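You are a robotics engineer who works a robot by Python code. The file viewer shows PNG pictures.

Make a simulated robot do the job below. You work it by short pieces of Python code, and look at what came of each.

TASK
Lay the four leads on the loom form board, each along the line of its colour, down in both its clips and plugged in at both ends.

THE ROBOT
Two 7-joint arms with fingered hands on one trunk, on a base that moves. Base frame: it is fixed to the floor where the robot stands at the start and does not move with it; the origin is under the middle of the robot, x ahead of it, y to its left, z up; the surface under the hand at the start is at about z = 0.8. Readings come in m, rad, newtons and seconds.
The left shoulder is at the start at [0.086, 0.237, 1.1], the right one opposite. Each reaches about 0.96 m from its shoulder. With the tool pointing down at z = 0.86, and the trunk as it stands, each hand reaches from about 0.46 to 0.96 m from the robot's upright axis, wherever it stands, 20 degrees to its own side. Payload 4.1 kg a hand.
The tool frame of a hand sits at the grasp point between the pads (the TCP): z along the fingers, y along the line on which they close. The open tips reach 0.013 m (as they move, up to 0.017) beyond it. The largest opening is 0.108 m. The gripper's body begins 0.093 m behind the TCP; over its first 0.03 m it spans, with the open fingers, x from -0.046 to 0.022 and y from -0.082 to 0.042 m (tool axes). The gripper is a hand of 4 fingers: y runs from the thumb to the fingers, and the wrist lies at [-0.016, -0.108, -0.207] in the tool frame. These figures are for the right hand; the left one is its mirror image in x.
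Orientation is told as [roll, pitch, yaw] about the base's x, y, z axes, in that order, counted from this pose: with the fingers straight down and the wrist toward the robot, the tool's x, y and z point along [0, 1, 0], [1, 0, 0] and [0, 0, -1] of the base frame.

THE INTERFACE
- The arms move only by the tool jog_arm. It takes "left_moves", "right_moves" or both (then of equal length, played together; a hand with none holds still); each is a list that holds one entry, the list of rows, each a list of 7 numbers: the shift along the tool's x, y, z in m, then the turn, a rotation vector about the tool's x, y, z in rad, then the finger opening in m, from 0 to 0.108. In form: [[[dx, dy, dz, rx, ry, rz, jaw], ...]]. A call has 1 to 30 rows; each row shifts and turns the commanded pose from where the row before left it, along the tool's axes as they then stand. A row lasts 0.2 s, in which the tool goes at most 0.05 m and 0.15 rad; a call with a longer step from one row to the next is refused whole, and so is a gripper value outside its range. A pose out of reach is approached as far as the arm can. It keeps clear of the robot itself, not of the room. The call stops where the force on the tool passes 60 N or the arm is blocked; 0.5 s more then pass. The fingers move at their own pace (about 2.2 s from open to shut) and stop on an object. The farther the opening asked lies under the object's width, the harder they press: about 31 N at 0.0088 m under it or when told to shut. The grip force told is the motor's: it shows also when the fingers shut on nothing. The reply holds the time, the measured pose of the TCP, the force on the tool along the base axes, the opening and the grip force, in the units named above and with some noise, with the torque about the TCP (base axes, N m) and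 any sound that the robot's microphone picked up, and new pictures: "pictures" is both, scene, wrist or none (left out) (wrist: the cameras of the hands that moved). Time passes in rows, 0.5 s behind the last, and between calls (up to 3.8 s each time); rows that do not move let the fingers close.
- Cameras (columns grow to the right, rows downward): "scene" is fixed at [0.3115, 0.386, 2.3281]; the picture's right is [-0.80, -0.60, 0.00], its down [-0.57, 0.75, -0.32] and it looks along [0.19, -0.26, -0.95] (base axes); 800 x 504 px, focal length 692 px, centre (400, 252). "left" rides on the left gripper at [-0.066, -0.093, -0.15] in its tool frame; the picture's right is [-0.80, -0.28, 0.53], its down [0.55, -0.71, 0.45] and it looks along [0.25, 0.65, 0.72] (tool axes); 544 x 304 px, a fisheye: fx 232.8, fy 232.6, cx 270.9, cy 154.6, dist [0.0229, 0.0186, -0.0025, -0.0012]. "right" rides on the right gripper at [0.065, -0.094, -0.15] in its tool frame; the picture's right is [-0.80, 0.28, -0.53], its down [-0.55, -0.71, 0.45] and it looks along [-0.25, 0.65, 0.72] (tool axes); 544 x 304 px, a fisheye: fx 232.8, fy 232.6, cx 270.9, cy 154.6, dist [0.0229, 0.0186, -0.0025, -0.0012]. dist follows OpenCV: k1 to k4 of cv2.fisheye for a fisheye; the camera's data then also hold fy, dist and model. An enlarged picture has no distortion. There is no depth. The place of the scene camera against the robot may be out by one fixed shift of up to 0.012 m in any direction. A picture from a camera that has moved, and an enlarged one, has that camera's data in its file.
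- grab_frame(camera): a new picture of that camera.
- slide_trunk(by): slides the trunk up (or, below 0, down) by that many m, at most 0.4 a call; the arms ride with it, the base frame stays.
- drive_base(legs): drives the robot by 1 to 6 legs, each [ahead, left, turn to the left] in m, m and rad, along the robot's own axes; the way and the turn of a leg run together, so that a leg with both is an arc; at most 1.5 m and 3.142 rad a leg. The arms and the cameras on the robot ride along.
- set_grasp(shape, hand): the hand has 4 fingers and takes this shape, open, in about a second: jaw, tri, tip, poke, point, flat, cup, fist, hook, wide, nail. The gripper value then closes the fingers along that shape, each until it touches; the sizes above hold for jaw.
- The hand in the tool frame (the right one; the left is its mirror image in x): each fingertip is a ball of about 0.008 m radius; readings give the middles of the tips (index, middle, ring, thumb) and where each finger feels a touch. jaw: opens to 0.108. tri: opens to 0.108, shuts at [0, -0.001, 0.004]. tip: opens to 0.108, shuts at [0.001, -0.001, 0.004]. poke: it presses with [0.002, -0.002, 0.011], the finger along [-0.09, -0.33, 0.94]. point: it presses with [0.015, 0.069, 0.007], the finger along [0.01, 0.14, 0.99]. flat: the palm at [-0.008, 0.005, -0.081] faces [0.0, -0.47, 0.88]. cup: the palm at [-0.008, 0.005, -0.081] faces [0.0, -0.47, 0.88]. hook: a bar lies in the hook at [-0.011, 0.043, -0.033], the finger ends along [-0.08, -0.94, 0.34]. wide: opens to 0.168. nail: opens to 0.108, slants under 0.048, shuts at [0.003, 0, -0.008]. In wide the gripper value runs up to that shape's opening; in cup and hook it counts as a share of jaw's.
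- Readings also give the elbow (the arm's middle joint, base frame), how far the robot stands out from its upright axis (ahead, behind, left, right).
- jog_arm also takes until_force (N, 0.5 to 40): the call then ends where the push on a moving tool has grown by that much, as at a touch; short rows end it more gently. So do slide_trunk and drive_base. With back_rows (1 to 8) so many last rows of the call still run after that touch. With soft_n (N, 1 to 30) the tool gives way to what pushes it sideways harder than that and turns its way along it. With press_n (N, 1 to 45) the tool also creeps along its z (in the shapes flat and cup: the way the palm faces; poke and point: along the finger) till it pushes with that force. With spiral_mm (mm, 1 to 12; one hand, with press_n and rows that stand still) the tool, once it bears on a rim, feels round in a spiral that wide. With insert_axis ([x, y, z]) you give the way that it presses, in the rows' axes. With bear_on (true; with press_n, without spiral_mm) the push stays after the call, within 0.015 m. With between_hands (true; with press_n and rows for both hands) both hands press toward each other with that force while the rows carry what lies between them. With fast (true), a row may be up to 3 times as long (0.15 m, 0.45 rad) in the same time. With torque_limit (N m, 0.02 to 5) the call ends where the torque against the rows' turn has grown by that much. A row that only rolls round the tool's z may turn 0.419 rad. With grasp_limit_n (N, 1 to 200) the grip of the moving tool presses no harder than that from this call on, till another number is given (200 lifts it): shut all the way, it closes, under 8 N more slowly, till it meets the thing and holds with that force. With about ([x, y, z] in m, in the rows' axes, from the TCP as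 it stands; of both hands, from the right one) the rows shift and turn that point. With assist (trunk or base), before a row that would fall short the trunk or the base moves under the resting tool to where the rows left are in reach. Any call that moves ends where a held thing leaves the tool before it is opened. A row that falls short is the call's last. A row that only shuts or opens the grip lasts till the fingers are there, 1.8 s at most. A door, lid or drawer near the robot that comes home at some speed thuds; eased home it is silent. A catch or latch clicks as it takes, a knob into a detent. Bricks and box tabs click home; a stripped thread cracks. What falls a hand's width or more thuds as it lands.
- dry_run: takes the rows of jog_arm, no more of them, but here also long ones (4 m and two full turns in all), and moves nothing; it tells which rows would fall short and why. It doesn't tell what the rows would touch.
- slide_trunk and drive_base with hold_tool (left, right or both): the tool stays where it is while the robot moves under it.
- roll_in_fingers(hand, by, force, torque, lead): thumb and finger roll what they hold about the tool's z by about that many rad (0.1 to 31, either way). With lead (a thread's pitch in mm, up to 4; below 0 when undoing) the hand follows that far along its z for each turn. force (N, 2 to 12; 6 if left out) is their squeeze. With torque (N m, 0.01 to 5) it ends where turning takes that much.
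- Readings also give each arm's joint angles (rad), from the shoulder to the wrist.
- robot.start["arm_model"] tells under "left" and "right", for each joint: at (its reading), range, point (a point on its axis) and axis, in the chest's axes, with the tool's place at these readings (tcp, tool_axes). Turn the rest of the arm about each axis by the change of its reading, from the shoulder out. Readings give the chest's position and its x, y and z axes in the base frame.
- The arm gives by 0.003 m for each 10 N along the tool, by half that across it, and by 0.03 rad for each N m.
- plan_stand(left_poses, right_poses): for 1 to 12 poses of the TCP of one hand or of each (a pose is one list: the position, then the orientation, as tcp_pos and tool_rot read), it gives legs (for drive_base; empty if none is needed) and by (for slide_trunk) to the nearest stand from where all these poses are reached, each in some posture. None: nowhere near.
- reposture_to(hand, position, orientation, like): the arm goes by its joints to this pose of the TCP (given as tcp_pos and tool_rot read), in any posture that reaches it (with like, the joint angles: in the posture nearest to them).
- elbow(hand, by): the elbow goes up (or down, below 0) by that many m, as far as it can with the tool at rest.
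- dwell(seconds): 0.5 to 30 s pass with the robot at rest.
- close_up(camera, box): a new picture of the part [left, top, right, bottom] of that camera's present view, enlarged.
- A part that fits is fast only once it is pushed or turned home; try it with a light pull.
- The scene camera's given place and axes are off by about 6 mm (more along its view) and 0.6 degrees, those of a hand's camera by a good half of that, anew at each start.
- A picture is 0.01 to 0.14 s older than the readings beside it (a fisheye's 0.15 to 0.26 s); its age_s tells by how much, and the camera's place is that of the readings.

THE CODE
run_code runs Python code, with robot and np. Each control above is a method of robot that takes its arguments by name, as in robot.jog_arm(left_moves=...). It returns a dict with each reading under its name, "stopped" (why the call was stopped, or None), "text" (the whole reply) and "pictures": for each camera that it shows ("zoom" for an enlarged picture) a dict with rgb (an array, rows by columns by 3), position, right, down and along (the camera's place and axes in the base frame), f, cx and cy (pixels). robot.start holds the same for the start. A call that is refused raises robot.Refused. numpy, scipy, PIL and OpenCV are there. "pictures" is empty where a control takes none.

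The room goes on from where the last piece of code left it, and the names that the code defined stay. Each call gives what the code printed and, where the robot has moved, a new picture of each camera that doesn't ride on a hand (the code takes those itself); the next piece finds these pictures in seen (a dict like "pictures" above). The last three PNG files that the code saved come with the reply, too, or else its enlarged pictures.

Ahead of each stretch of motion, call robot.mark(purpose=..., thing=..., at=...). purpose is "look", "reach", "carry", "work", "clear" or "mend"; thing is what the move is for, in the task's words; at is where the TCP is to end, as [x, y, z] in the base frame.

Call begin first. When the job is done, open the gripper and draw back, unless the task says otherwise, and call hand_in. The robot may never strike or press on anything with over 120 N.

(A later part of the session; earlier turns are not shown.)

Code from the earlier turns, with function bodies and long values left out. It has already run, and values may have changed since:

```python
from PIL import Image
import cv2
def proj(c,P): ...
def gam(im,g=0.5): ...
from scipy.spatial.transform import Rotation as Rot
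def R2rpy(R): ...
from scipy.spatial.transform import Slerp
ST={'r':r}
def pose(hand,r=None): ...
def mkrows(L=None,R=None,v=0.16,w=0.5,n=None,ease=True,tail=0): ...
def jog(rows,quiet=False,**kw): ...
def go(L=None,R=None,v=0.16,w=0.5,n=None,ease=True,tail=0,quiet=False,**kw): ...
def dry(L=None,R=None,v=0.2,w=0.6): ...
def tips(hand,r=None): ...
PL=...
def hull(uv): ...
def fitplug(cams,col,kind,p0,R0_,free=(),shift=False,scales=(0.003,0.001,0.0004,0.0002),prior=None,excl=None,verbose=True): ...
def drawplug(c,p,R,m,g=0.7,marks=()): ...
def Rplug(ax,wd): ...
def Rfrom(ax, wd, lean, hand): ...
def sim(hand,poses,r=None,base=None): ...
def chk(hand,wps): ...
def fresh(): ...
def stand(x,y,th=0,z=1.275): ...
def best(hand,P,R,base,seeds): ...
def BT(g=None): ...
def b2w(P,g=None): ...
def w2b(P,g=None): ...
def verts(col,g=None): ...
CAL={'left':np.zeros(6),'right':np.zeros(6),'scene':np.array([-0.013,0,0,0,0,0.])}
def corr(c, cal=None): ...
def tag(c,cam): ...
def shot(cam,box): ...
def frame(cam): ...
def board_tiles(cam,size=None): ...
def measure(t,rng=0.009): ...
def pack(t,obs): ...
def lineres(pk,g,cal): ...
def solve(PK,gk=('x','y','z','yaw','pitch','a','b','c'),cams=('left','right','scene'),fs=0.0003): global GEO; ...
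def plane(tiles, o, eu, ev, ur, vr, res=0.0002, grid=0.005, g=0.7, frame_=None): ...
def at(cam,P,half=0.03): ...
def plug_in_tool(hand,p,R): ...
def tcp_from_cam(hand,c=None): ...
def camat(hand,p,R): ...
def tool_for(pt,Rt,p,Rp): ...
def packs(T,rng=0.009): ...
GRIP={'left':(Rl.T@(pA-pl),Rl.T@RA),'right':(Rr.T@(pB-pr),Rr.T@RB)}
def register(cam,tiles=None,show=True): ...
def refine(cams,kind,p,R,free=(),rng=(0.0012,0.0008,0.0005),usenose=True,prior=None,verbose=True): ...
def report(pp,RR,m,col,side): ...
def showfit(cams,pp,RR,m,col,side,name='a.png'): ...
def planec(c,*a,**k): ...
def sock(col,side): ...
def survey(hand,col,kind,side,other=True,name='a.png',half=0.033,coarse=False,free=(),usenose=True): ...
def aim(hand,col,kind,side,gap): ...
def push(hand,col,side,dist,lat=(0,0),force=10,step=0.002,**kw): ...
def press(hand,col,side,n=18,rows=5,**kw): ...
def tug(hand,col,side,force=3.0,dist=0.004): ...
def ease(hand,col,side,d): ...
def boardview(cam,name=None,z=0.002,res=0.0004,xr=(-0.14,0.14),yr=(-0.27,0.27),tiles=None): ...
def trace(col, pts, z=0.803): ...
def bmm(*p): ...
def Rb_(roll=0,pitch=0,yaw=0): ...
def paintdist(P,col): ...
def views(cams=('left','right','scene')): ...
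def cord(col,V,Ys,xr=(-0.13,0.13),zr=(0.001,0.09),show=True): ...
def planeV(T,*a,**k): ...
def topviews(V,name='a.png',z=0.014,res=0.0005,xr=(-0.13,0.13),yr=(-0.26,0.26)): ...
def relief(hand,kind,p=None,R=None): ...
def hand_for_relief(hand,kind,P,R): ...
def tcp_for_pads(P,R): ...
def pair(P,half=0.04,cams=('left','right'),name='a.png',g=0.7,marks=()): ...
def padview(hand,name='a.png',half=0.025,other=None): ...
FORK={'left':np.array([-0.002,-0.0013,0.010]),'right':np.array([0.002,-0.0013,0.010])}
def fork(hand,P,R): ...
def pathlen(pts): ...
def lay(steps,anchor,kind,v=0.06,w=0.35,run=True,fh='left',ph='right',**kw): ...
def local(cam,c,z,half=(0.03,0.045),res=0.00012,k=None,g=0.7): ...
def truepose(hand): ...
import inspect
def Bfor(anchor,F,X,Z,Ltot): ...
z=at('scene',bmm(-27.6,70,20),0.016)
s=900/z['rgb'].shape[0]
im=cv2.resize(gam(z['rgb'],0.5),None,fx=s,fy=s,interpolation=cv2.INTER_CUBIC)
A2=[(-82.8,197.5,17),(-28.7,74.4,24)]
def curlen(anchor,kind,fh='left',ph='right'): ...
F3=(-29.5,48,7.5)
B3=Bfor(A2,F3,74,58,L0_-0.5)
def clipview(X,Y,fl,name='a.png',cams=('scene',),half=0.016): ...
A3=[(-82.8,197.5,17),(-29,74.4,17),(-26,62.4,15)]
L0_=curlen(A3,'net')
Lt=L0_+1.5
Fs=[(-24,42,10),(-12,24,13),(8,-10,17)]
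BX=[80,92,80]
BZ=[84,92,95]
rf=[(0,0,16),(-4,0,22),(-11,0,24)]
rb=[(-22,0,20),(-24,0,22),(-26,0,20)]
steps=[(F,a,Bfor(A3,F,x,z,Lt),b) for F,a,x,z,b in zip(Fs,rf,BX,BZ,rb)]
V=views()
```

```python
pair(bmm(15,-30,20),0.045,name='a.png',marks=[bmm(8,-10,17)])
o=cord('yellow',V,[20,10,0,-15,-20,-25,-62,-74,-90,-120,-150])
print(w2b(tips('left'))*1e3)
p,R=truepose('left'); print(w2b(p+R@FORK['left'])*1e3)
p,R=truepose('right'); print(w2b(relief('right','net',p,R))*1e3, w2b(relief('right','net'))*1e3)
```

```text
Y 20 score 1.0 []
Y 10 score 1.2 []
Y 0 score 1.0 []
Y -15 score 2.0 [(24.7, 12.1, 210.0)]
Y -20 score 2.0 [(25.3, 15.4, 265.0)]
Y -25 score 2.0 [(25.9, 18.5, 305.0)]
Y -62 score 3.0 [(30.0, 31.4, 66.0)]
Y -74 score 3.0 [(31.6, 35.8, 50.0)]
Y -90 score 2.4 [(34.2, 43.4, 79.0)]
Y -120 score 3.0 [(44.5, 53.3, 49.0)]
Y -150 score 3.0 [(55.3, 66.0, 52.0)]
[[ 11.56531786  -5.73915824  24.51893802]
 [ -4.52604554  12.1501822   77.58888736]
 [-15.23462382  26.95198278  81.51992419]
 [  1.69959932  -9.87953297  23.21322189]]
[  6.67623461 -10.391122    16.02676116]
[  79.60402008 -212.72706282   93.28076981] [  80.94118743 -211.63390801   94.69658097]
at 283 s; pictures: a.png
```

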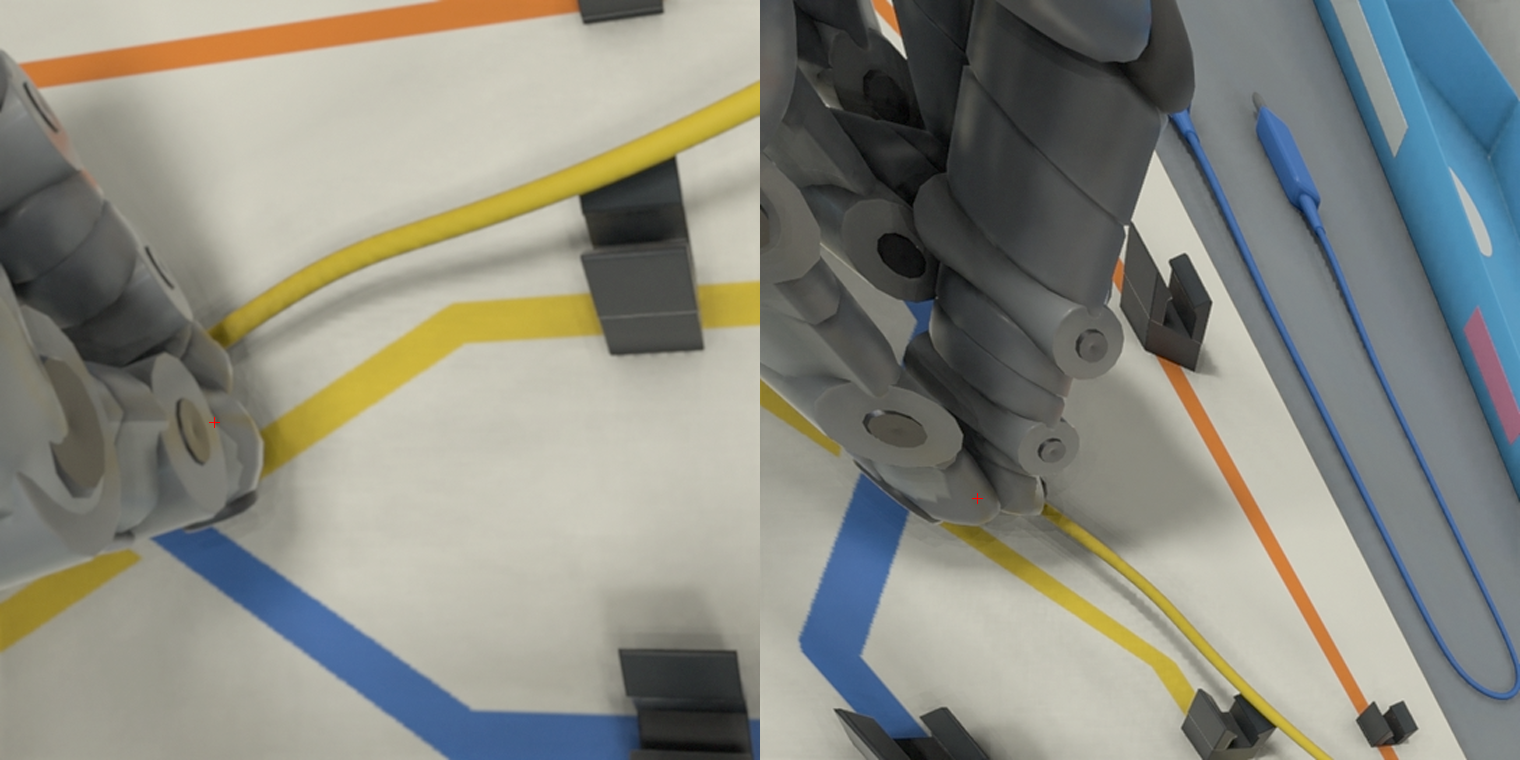

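```python
def lay2(steps,kind,v=0.05,w=0.35,fh='left',ph='right',**kw):
    return lay(steps,A3,kind,v=v,w=w,fh=fh,ph=ph,**kw)
A4=A3+[(19,-8,11)]
Lc=pathlen([bmm(*a) for a in A4+[(30,-62,31)]]+[relief('right','net')])*1e3;print(Lc)
Ba=Bfor(A4,(28.5,-65,27),68,72,Lc); Bb=Bfor(A4,(27.6,-68,23),44,57,Lc); print(Ba,Bb)
steps=[((15,-24,27),(-15,0,17),Ba,(-25,0,17)),((28.5,-46,32),(-18,0,8),Bb,(-24,0,12))]
Rl=Rb_(*steps[-1][1]);Rr=Rb_(*steps[-1][3])
print(dry(L=[(fork('left',bmm(*steps[-1][0]),Rl),Rl,0.0)],R=[(hand_for_relief('right','net',bmm(*Bb),Rr),Rr,0.0)]))
```

```text
459.56675092447034
(68, np.float64(-223.12734881628612), 72) (44, np.float64(-230.93956885737433), 57)
every row is in reach
left fingertips at the last pose, as now bent (base frame): [[0.476, -0.36, 0.849], [0.467, -0.332, 0.898], [0.461, -0.314, 0.901], [0.465, -0.36, 0.849]]
right fingertips at the last pose, as now bent (base frame): [[0.495, -0.563, 0.87], [0.478, -0.548, 0.936], [0.478, -0.561, 0.95], [0.471, -0.567, 0.873]]
{'stopped': None, 'text': 'every row is in reach\nleft fingertips at the last pose, as now bent (base frame): [[0.476, -0.36, 0.849], [0.467, -0.332, 0.898], [0.461, -0.314, 0.901], [0.465, -0.36, 0.849]]\nright fingertips at the last pose, as now bent (base frame): [[0.495, -0.563, 0.87], [0.478, -0.548, 0.936], [0.478, -0.561, 0.95], [0.471, -0.567, 0.873]]', 'every row is in reach': '', 'left fingertips at the last pose, as now bent (base frame)': [[0.476, -0.36, 0.849], [0.467, -0.332, 0.898], [0.461, -0.314, 0.901], [0.465, -0.36, 0.849]], 'right fingertips at the last pose, as now bent (base frame)': [[0.495, -0.563, 0.87], [0.478, -0.548, 0.936], [0.478, -0.561, 0.95], [0.471, -0.567, 0.873]], 'pictures': {}}
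at 285 s; pictures: scene
```

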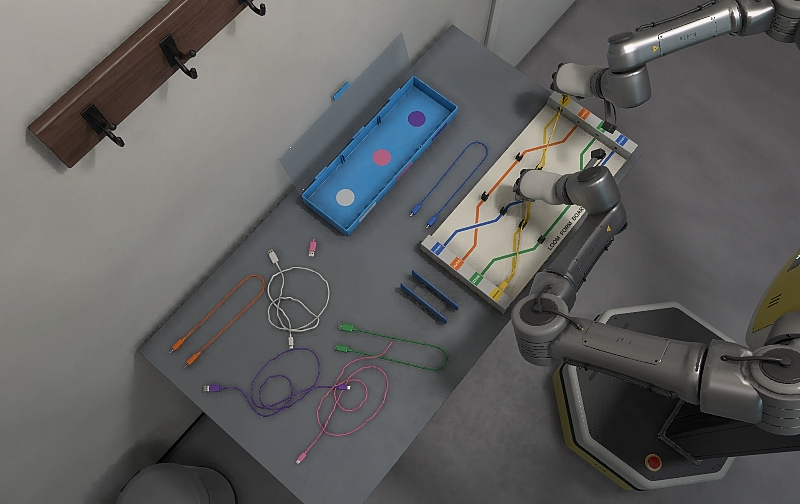

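```python
Ba=Bfor(A4,(28.5,-65,27),68,72,Lc-1.5); Bb=Bfor(A4,(27.6,-68,23),46,56,Lc-2)
steps=[((15,-24,27),(-15,0,17),Ba,(-25,0,17)),((28.5,-46,32),(-18,0,8),Bb,(-24,0,12))]
robot.mark(purpose='work',thing='yellow lead into its second clip',at=list(map(float,fork('left',bmm(*steps[-1][0]),Rl))))
r=lay2(steps,'net',v=0.05)
pair(bmm(25,-55,20),0.04,name='a.png')
V=views(); o=cord('yellow',V,[85,50,30,10,-10,-25,-40,-55,-62,-68,-74,-80,-100]); topviews(V,'b.png',z=0.02)
```

```text
left elbow 1.10 margin 0.58 err 0.0001
right elbow 1.19 margin 0.24 err 0.0002
length [455, 454, 453, 453, 453, 453, 454, 455]
t=287.5 stopped=None
 l p=[ 0.4736 -0.3578  0.8524] rpy=[-18.    0.    5.6] F=[0.6, 0.1, -0.5] w=0.0002 g=2.9 q=[ 1.04  0.49 -1.54  1.71  0.31 -1.11  2.  ]
 r p=[ 0.486  -0.5622  0.8732] rpy=[-24.2  -0.1   9.5] F=[0.7, 0.7, 0.3] w=0.0115 g=22.0 q=[ 1.01  0.94 -1.23  1.74 -2.63  1.26 -2.24]
  * right_touch: [[0.0012, 0.0072, 0.0027], -, -, [-0.0005, -0.0083, 0.0038]]
  * left joints allow a turn about the tool's z of: [2.793, -1.92]
  * right joints allow a turn about the tool's z of: [0.698, -0.524]
  * stops so far: 1
Y 85 score 1.4 [(-34.3, 17.5, 53.0)]
Y 50 score 2.0 [(-21.5, 9.7, 63.0)]
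Y 30 score 2.0 [(-7.5, 7.0, 51.0)]
Y 10 score 3.0 [(8.1, 6.2, 32.0)]
Y -10 score 3.0 [(18.6, 9.2, 38.0)]
Y -25 score 2.0 [(24.5, 10.8, 23.0)]
Y -40 score 1.4 [(6.8, 36.5, 120.0)]
Y -55 score 2.0 [(25.0, 18.3, 105.0)]
Y -62 score 2.0 [(19.8, 28.1, 32.0)]
Y -68 score 2.0 [(34.0, 5.0, 29.0)]
Y -74 score 2.0 [(30.3, 13.0, 87.0)]
Y -80 score 2.0 [(26.0, 20.5, 162.0)]
Y -100 score 3.0 [(26.1, 26.6, 4.0)]
at 294 s; pictures: scene, a.png, b.png
```

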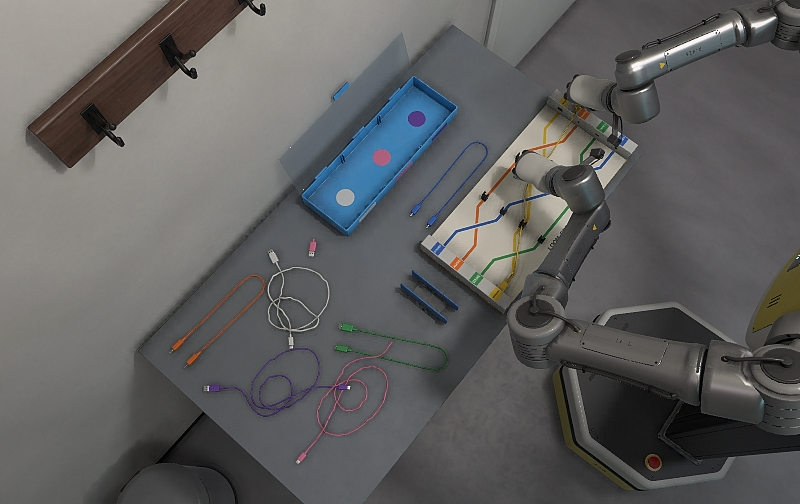

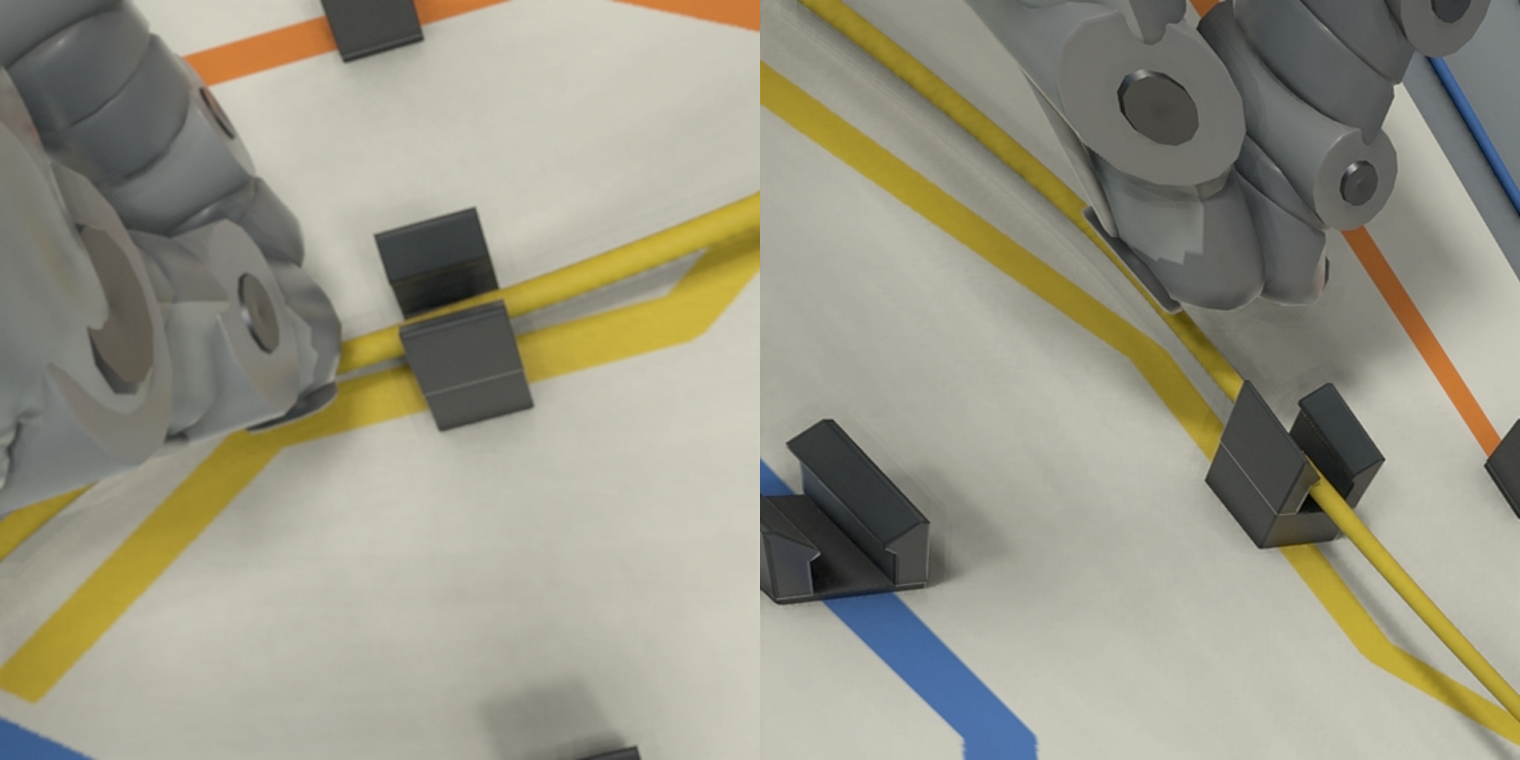

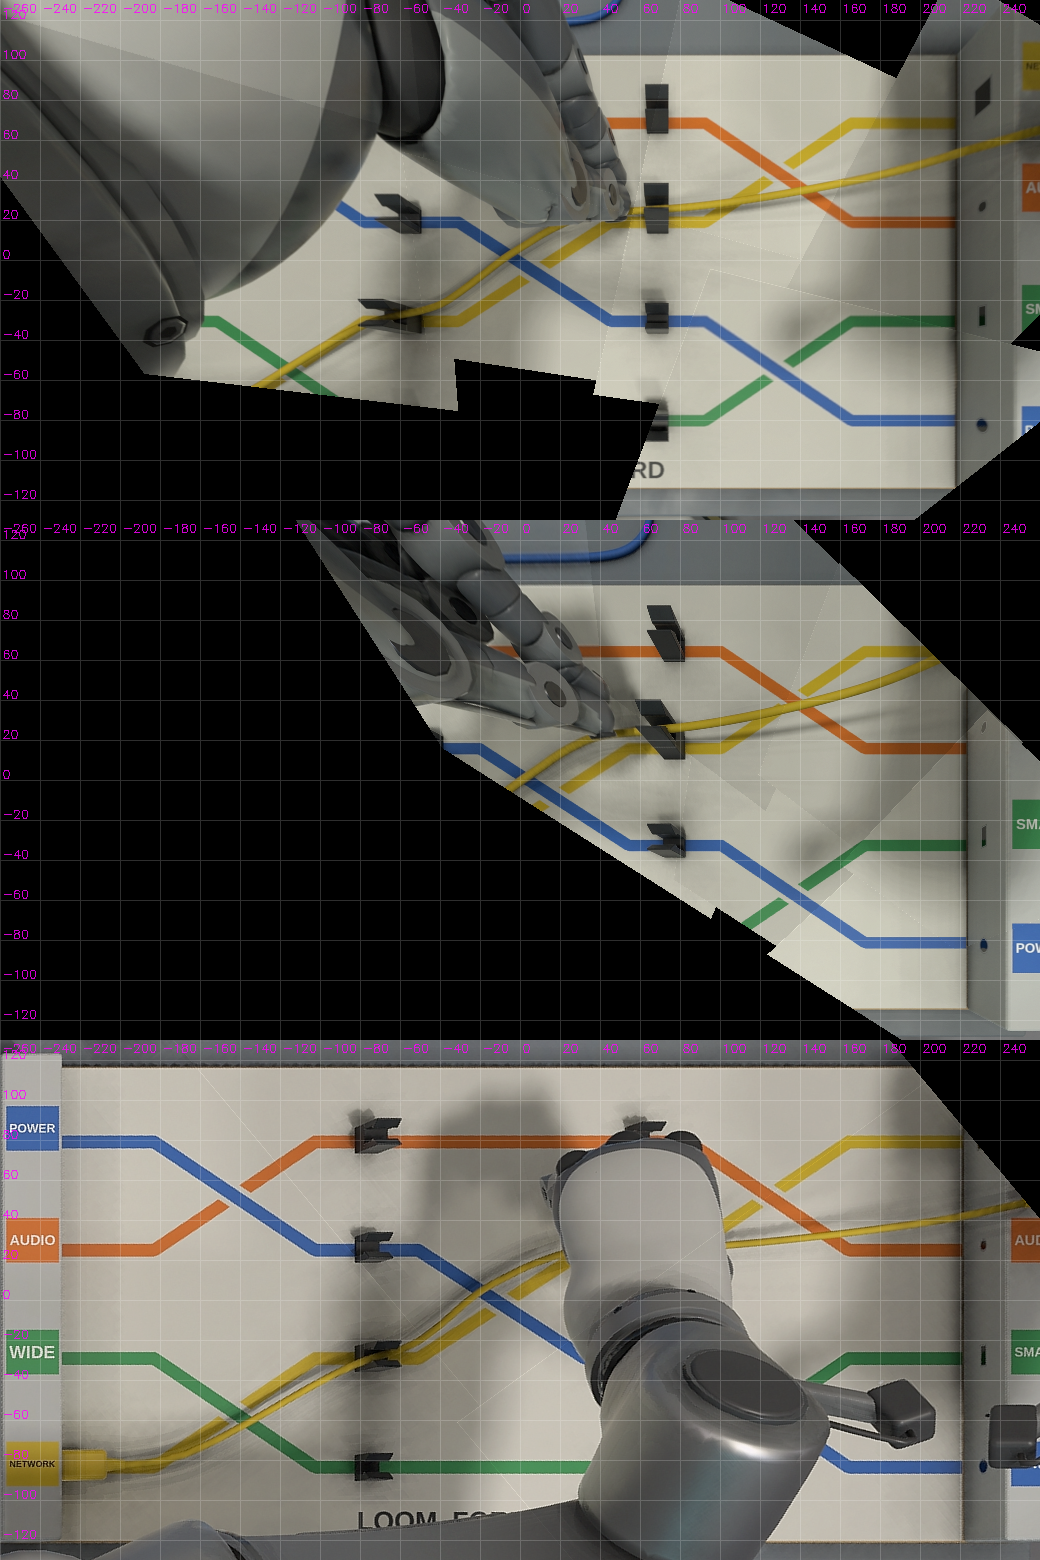

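```python
pa,Ra=aim('right','yellow','net','right',0.006); print(pa,np.degrees(R2rpy(Ra)),w2b(relief('right','net',pa,Ra))*1e3)
def viaB(hand,kind,B,R): return (hand_for_relief(hand,kind,bmm(*B),R),R,0.0)
Rm=Slerp([0,1],Rot.from_matrix(np.array([pose('right')[1],Ra])))
Rw=[viaB('right','net',(68,-219,53),Rm(0.2).as_matrix()),viaB('right','net',(83,-188,47),Rm(0.75).as_matrix()),viaB('right','net',(84,-179,31),Ra),(pa,Ra,0.0)]
Rl=Rb_(-27,0,-14)
Lw=[(fork('left',bmm(28,-45,29),Rb_(-25,0,-8)),Rb_(-25,0,-8),0.0),(fork('left',bmm(28,-44,27),Rl),Rl,0.0)]
chk('right',Rw);chk('left',Lw)
rows=mkrows(L=Lw,R=Rw,v=0.04,w=0.3); print(len(rows['left']))
print(robot.dry_run(left_moves=[rows['left']],right_moves=[rows['right']])['text'])
for h,(p,R) in (('left',Lw[-1][:2]),('right',(pa,Ra))):
    print(h,'cam',(w2b(camat(h,p,R)['position'])*1e3).round(),'wrist',(w2b(p+R@[0.016*(1 if h=='left' else -1),-0.108,-0.207])*1e3).round())
```

```text
[ 0.52141835 -0.51625088  0.83415255] [-23.34740389  -1.69555541  -2.57602657] [  82.8 -180.5   17.1]
right min elbow z 1.147 max err 0.0002 min margin 0.15 q [ 1.01  0.69 -1.22  1.47 -2.71  1.37 -2.1 ]
left min elbow z 1.116 max err 0.0002 min margin 0.82 q [ 1.05  0.6  -1.59  1.62  0.41 -0.54  1.73]
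13
every row is in reach
left fingertips at the last pose, as now bent (base frame): [[0.476, -0.358, 0.844], [0.481, -0.322, 0.888], [0.482, -0.302, 0.888], [0.467, -0.354, 0.844]]
right fingertips at the last pose, as now bent (base frame): [[0.533, -0.518, 0.83], [0.518, -0.5, 0.896], [0.515, -0.513, 0.91], [0.509, -0.517, 0.832]]
left cam [-58.  -7. 200.] wrist [-48.  93. 212.]
right cam [-13. -78. 132.] wrist [ -31. -130.  215.]
at 296 s; pictures: scene
```

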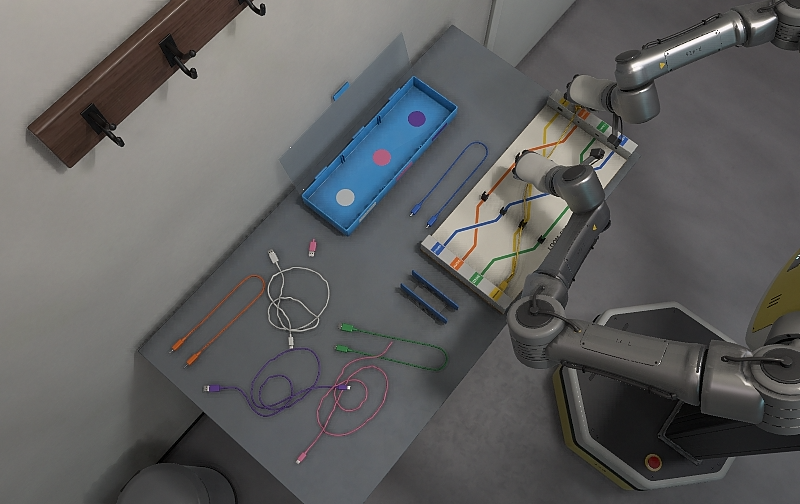

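```python
robot.mark(purpose='carry',thing='yellow lead, second plug to the right NETWORK socket',at=list(map(float,pa)))
r=jog(rows)
V=views(); topviews(V,'b.png',z=0.014)
S,RS=sock('yellow','right')
pair(S+RS[:,0]*-0.02,0.04,name='a.png')
```

```text
t=299.1 stopped=None
 l p=[ 0.4759 -0.3549  0.8461] rpy=[-27.    0.2 -16.3] F=[-0.2, 0.3, 0.7] w=0.0002 g=2.1 q=[ 1.05  0.61 -1.58  1.64  0.41 -0.56  1.73]
 r p=[ 0.5209 -0.5171  0.833 ] rpy=[-23.4  -1.6  -2.2] F=[0.2, -0.5, -0.6] w=0.0115 g=22.2 q=[ 1.02  0.7  -1.23  1.49 -2.7   1.37 -2.09]
  * right_touch: [[0.0003, 0.0066, 0.003], -, -, [0.0, -0.0084, 0.003]]
  * left joints allow a turn about the tool's z of: [1.745, -1.745]
  * right joints allow a turn about the tool's z of: [0.873, -0.698]
  * stops so far: 1
at 306 s; pictures: scene, b.png, a.png
```

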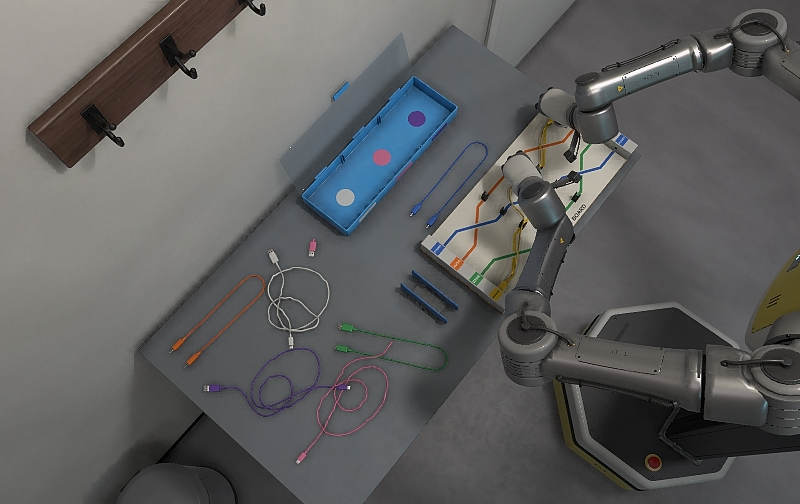

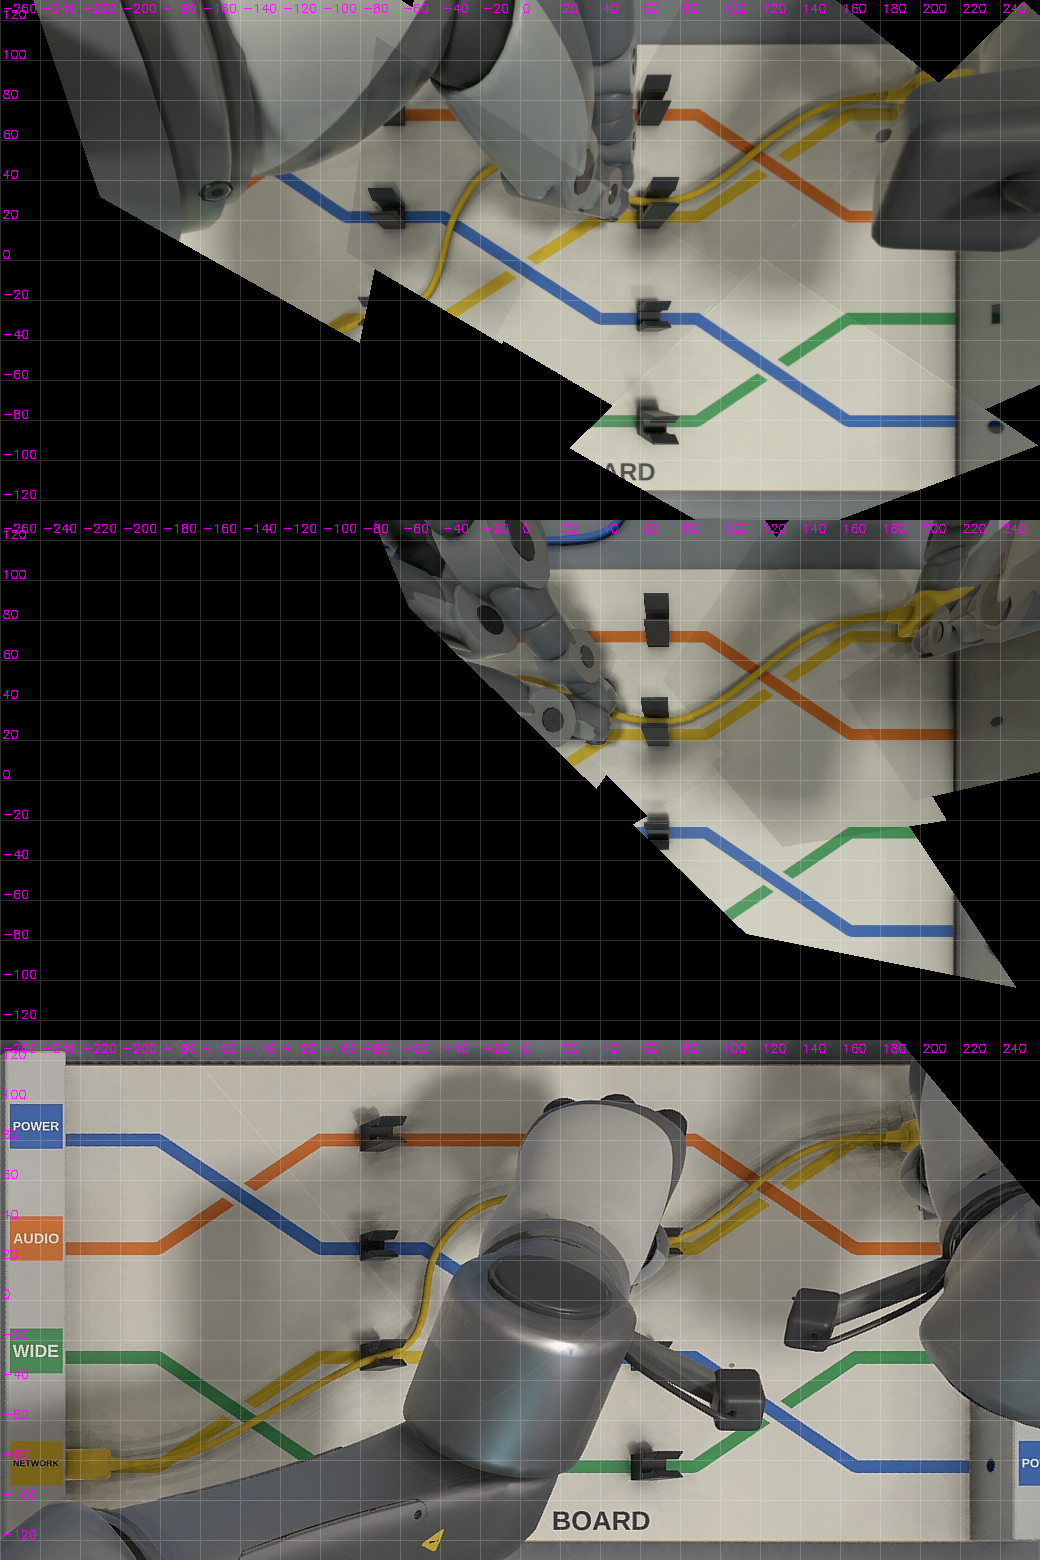

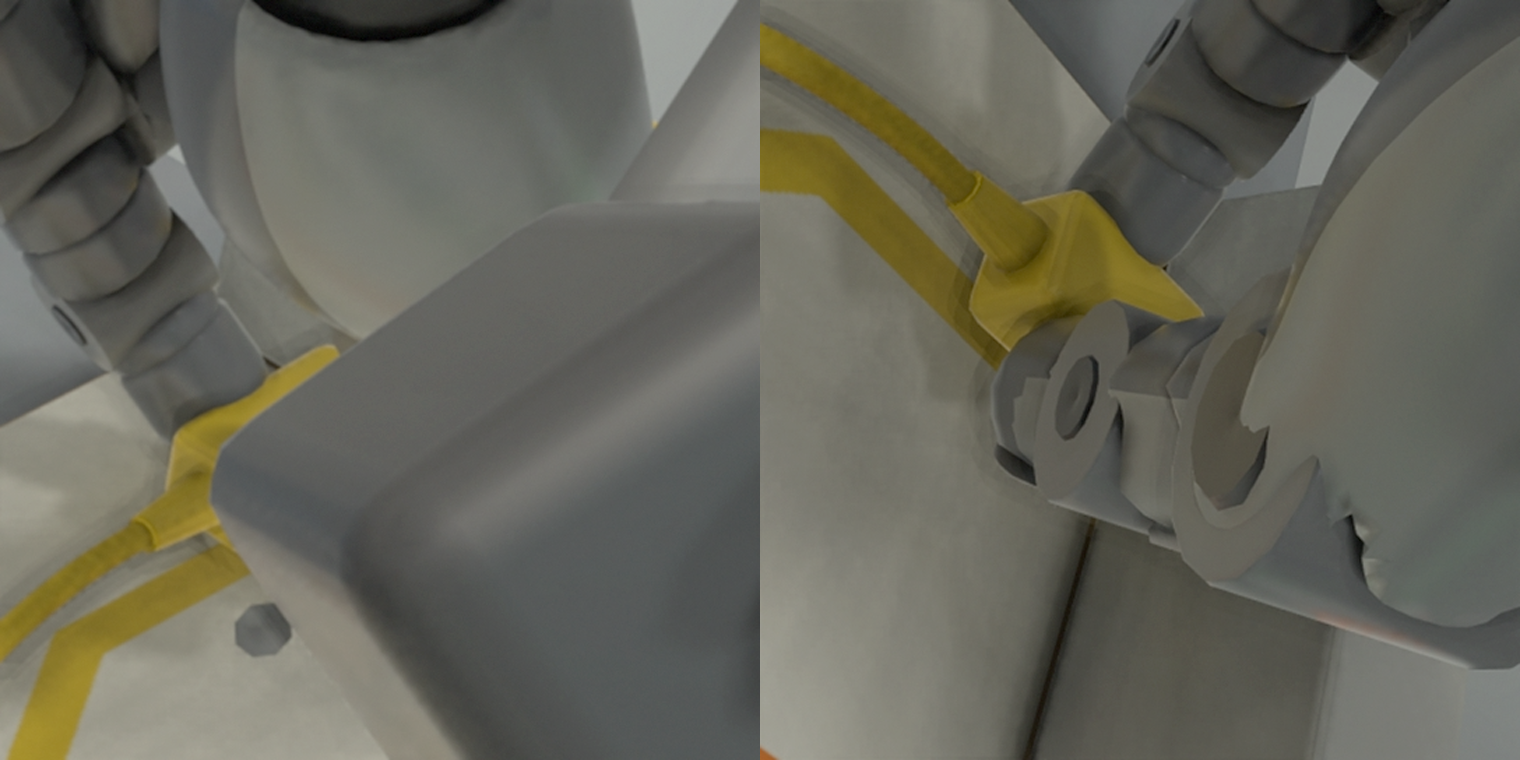

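```python
G0=(GRIP['right'][0].copy(),GRIP['right'][1].copy())
kR=register('right'); kL=register('left')
p,R=truepose('right'); pp=p+R@G0[0]; RR=R@G0[1]
print('true-read',(BT()[1].T@(p-pose('right')[0])*1e3).round(2))
report(pp,RR,PL['net'],'yellow','right')
cams=[corr(at('right',pp-0.012*RR[:,0],0.033),kR),corr(at('left',pp-0.012*RR[:,0],0.033),kL)]
showfit(cams,pp,RR,PL['net'],'yellow','right','a.png')
# candidate views for the left camera
S,RS=sock('yellow','right')
for F,rf in [((120,-30,60),(-25,0,-14)),((150,-30,50),(-25,0,-20)),((130,-50,60),(-15,0,-35)),((140,-60,70),(-10,0,-45))]:
    Rq=Rb_(*rf); c=camat('left',fork('left',bmm(*F),Rq),Rq); d=c['position']-S
    print(F,rf,'cam',(w2b(c['position'])*1e3).round(),'uv',proj(c,S).round(),'elev from vertical',np.degrees(np.arctan2(d[1],d[2])).round())
```

```text
right registered on 127 pts, median 0.03 [-0.8  1.8  3.6  0.4  0.6  2.5]
left registered on 196 pts, median 0.05 [ 1.6 -2.3  1.  -4.3  0.3  2.1]
true-read [ 0.91 -0.55 -0.22]
tip - socket, board axes (X,Y,Z) mm [ 0.54  4.59 -1.45] turn about X,Y,Z deg [0.2 0.1 0.2]
(120, -30, 60) (-25, 0, -14) cam [ 33.   2. 233.] uv [434. 153.] elev from vertical 48.0
(150, -30, 50) (-25, 0, -20) cam [ 66.  11. 223.] uv [444. 149.] elev from vertical 50.0
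(130, -50, 60) (-15, 0, -35) cam [ 42. -14. 232.] uv [402. 112.] elev from vertical 46.0
(140, -60, 70) (-10, 0, -45) cam [ 49. -20. 240.] uv [389. 105.] elev from vertical 44.0
at 310 s; pictures: a.png
```

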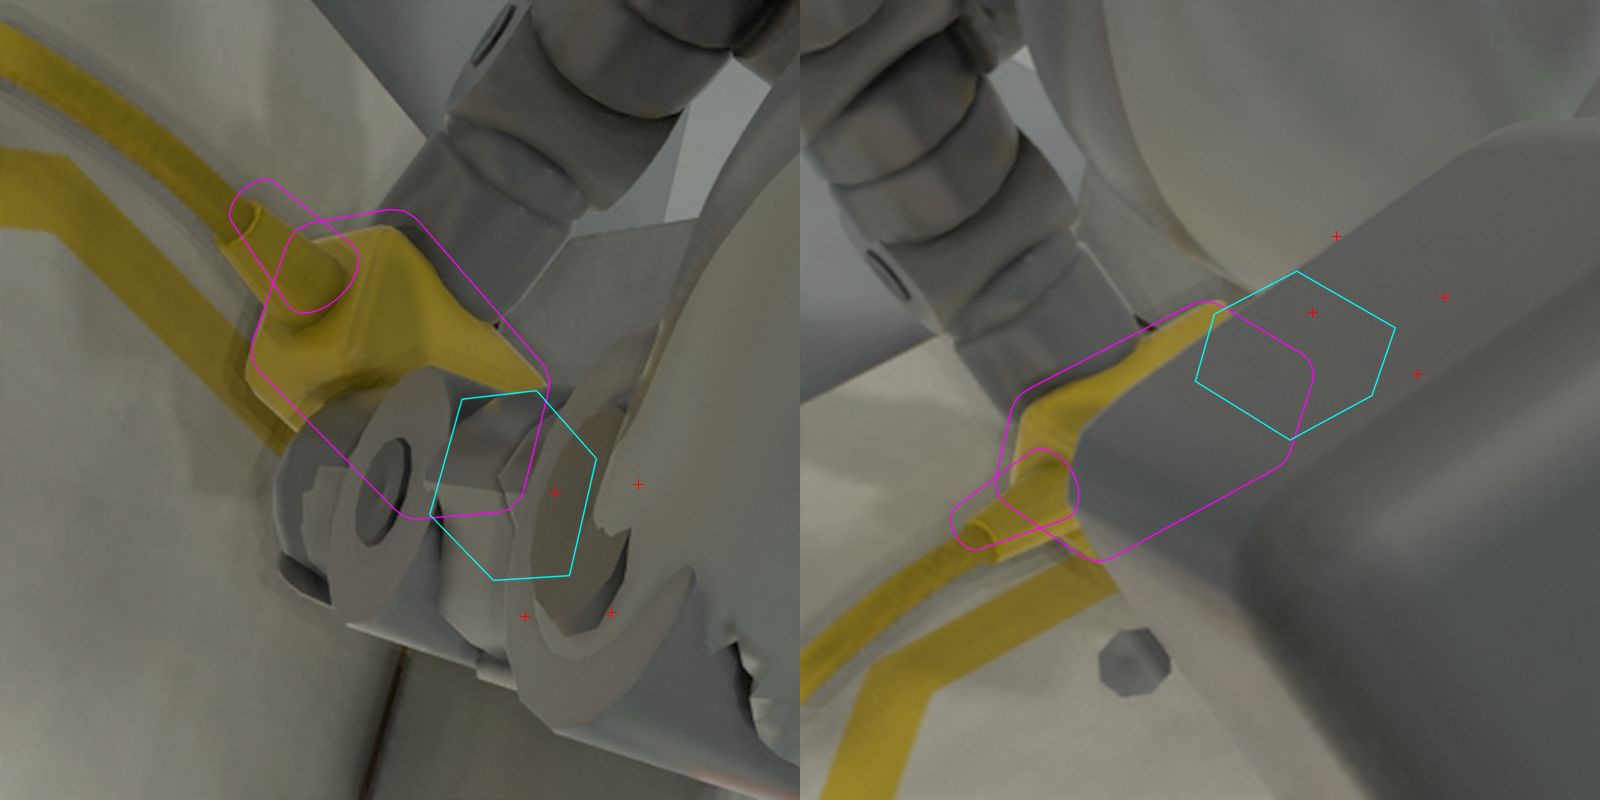

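```python
Rq=Rb_(-25,0,-20); P1=fork('left',bmm(55,-36,44),Rb_(-26,0,-15)); P2=fork('left',bmm(165,-12,42),Rq)
wp=[(P1,Rb_(-26,0,-15),0.0),(P2,Rq,0.0)]; chk('left',wp)
robot.mark(purpose='look',thing='yellow plug and the right NETWORK socket',at=list(map(float,P2)))
r=go(L=wp,v=0.12)
robot.dwell(seconds=0.5)
pair(S+RS[:,0]*-0.02,0.04,name='a.png')
V=views(); topviews(V,'b.png',z=0.014)
```

```text
left min elbow z 1.141 max err 0.0001 min margin 0.21 q [ 1.53  0.33 -2.35  1.08  1.3   0.17  1.48]
t=313.4 stopped=None
 l p=[ 0.6146 -0.3273  0.8629] rpy=[-25.3  -0.1 -22.5] F=[0.0, 0.7, -0.1] w=0.0002 g=2.6 q=[ 1.52  0.37 -2.28  1.11  1.27  0.12  1.44]
 r p=[ 0.521  -0.5172  0.8332] rpy=[-23.4  -1.6  -2.2] F=[-0.2, 0.3, 0.0] w=0.0114 g=22.3 q=[ 1.02  0.7  -1.23  1.49 -2.7   1.37 -2.09]
  * right_touch: [[0.0011, 0.0066, 0.0042], -, -, [-0.0004, -0.0076, 0.0035]]
  * left joints allow a turn about the tool's z of: [0.524, -1.396]
  * stops so far: 1
at 320 s; pictures: scene, a.png, b.png
```

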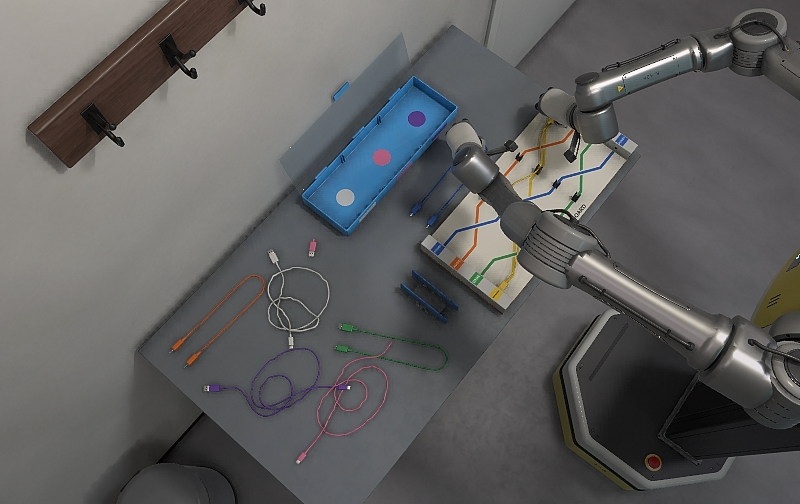

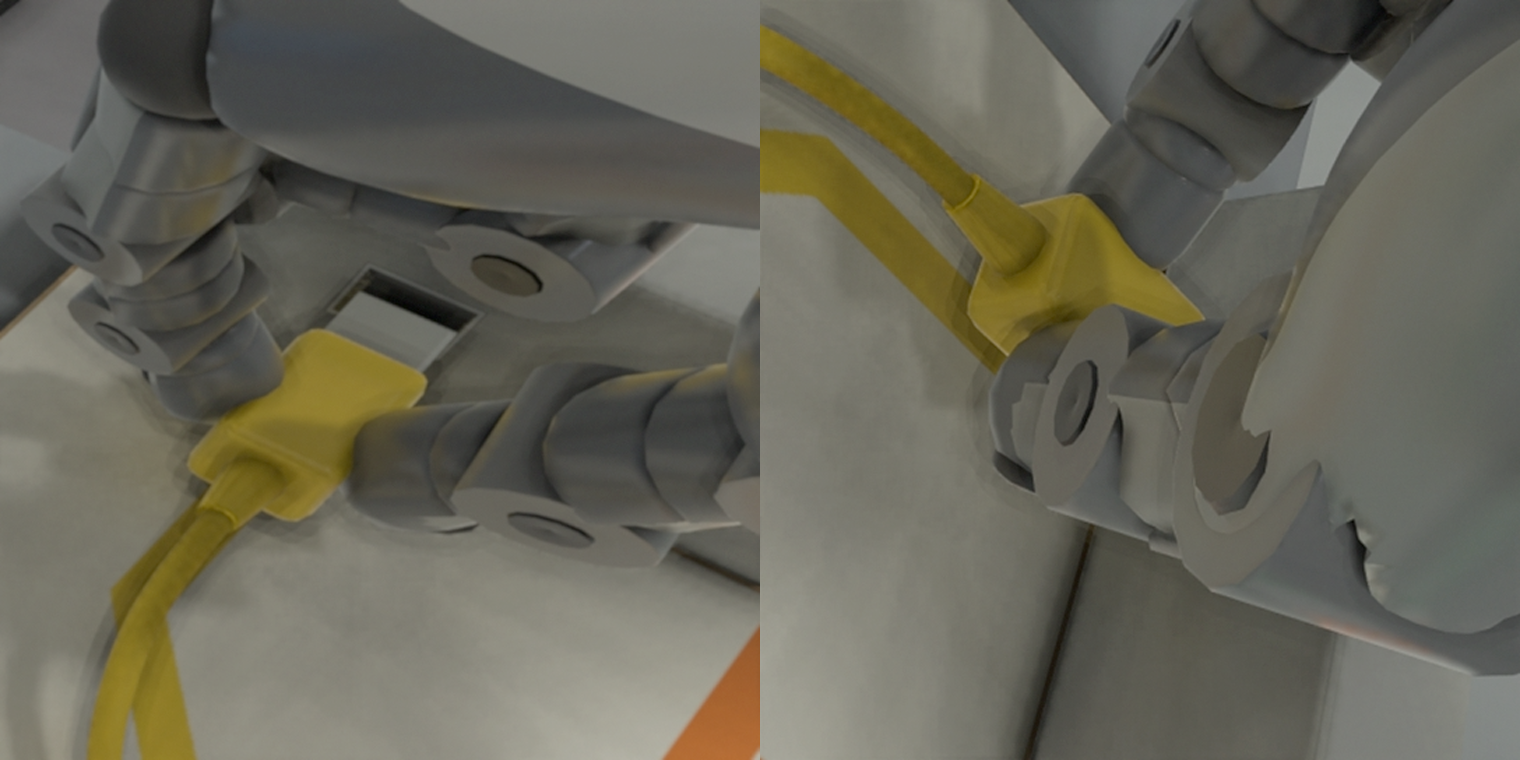

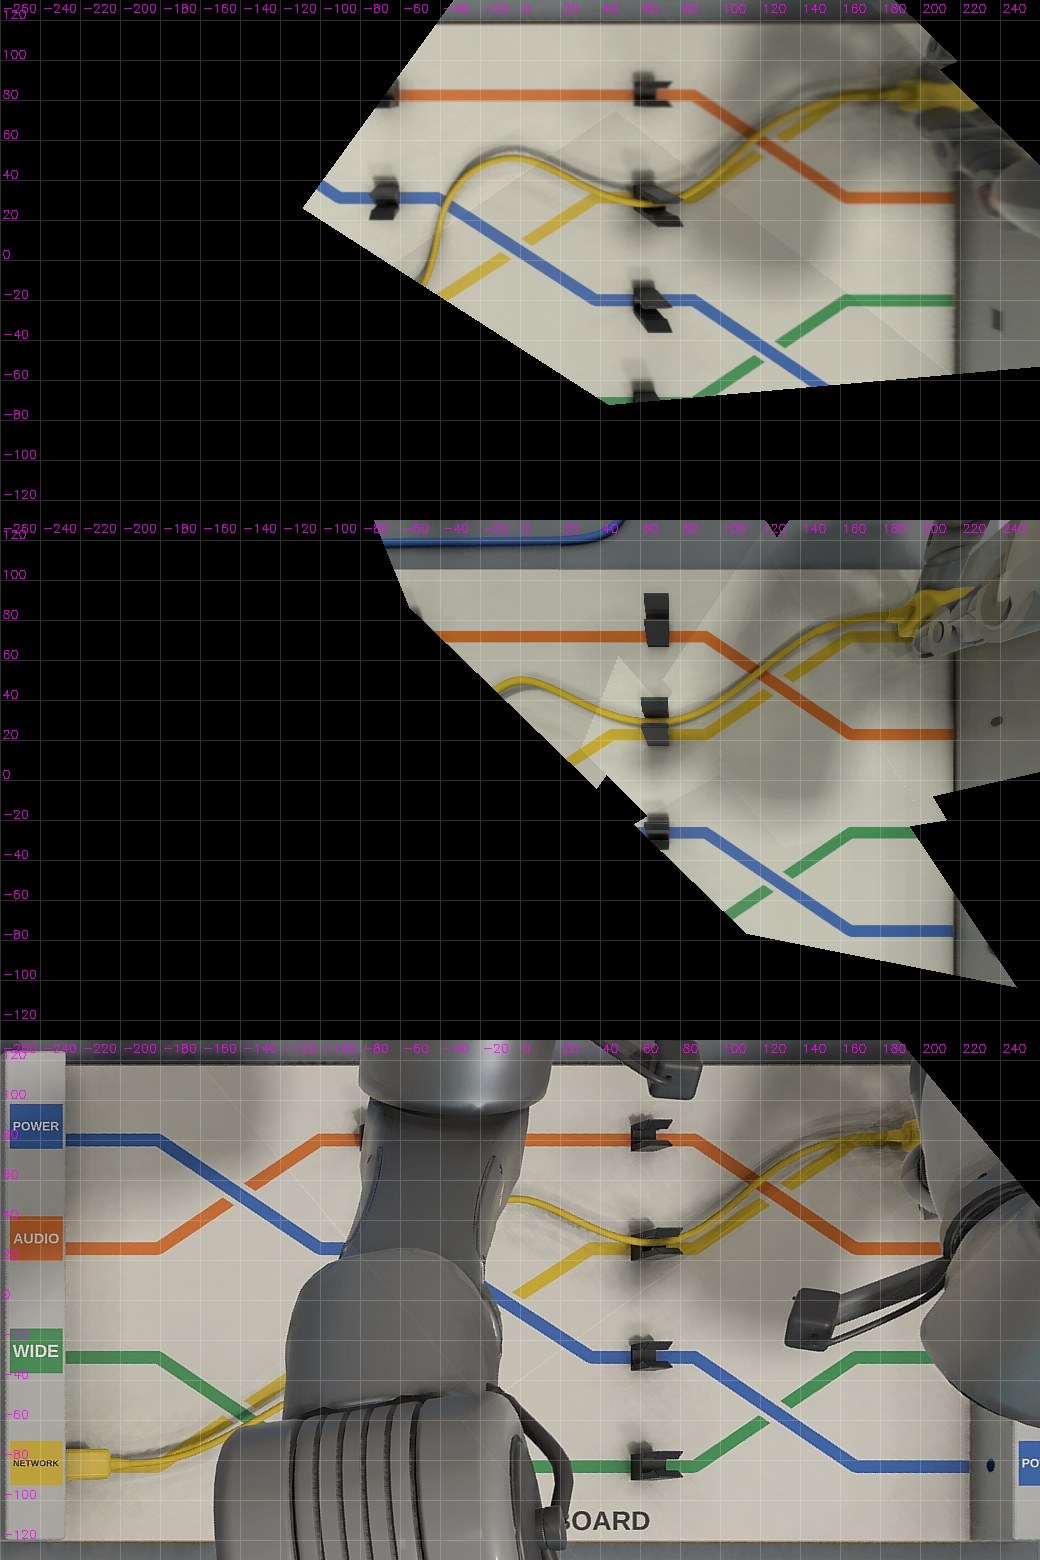

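```python
src=inspect.getsource(refine).replace("if j==2 and not usenose:","if j==2 and (not usenose or c.get('nonose')):")
exec(src); REFSRC=src
def survey(hand,col,kind,side,other=True,name='a.png',half=0.033,coarse=False,free=(),usenose=True,ownnose=False,true=True):
    p,R=pose(hand); pp=p+R@GRIP[hand][0]; RR=R@GRIP[hand][1]; cams=[]
    for cam in [hand]+([{'left':'right','right':'left'}[hand]] if other is True else list(other or [])):
        k=register(cam) if cam!='scene' else CAL['scene']; c=corr(at(cam,pp-0.006*RR[:,0],half),k); c['nonose']=(cam==hand and not ownnose); cams.append(c)
    pri=(lambda a,b:np.array([(R[:,1]@(a-0.015*b[:,0]-p))/(0.004 if len(cams)>1 else 0.0005)]))
    if coarse: pp,RR,m,_=fitplug(cams,col,kind,pp,RR,prior=pri,verbose=False)
    pp,RR,m=refine(cams,kind,pp,RR,rng=(0.002,0.0012,0.0008,0.0005,0.0004),prior=pri,free=free,usenose=usenose)
    if free: PL[kind]=m
    e=report(pp,RR,m,col,side); GRIP[hand]=(R.T@(pp-p),R.T@RR); showfit(cams,pp,RR,m,col,side,name); ST['cams']=cams
    return pp,RR
pp,RR=survey('right','yellow','net','right',coarse=True)
pa,Ra=aim('right','yellow','net','right',0.0025); print(pa,np.degrees(R2rpy(Ra))); chk('right',[(pa,Ra,0.0)])
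```

```text
right registered on 147 pts, median 0.03 [-0.7  1.8  3.6  0.4  0.5  2.7]
left registered on 239 pts, median 0.04 [ 2.2 -2.4  2.2 -3.1  1.2  3.5]
[[(47, 0.07), (24, 0.02), 0], [(83, 0.06), (15, 0.04), (60, 0.02)]] 
tip - socket, board axes (X,Y,Z) mm [-0.26  3.38  0.05] turn about X,Y,Z deg [-4.1  0.5  0.6]
[ 0.52146803 -0.51847497  0.83536978] [-19.30716804  -2.0416178   -2.93339662]
right min elbow z 1.150 max err 0.0000 min margin 0.17 q [ 1.    0.73 -1.21  1.49 -2.68  1.31 -2.08]
at 326 s; pictures: a.png
```

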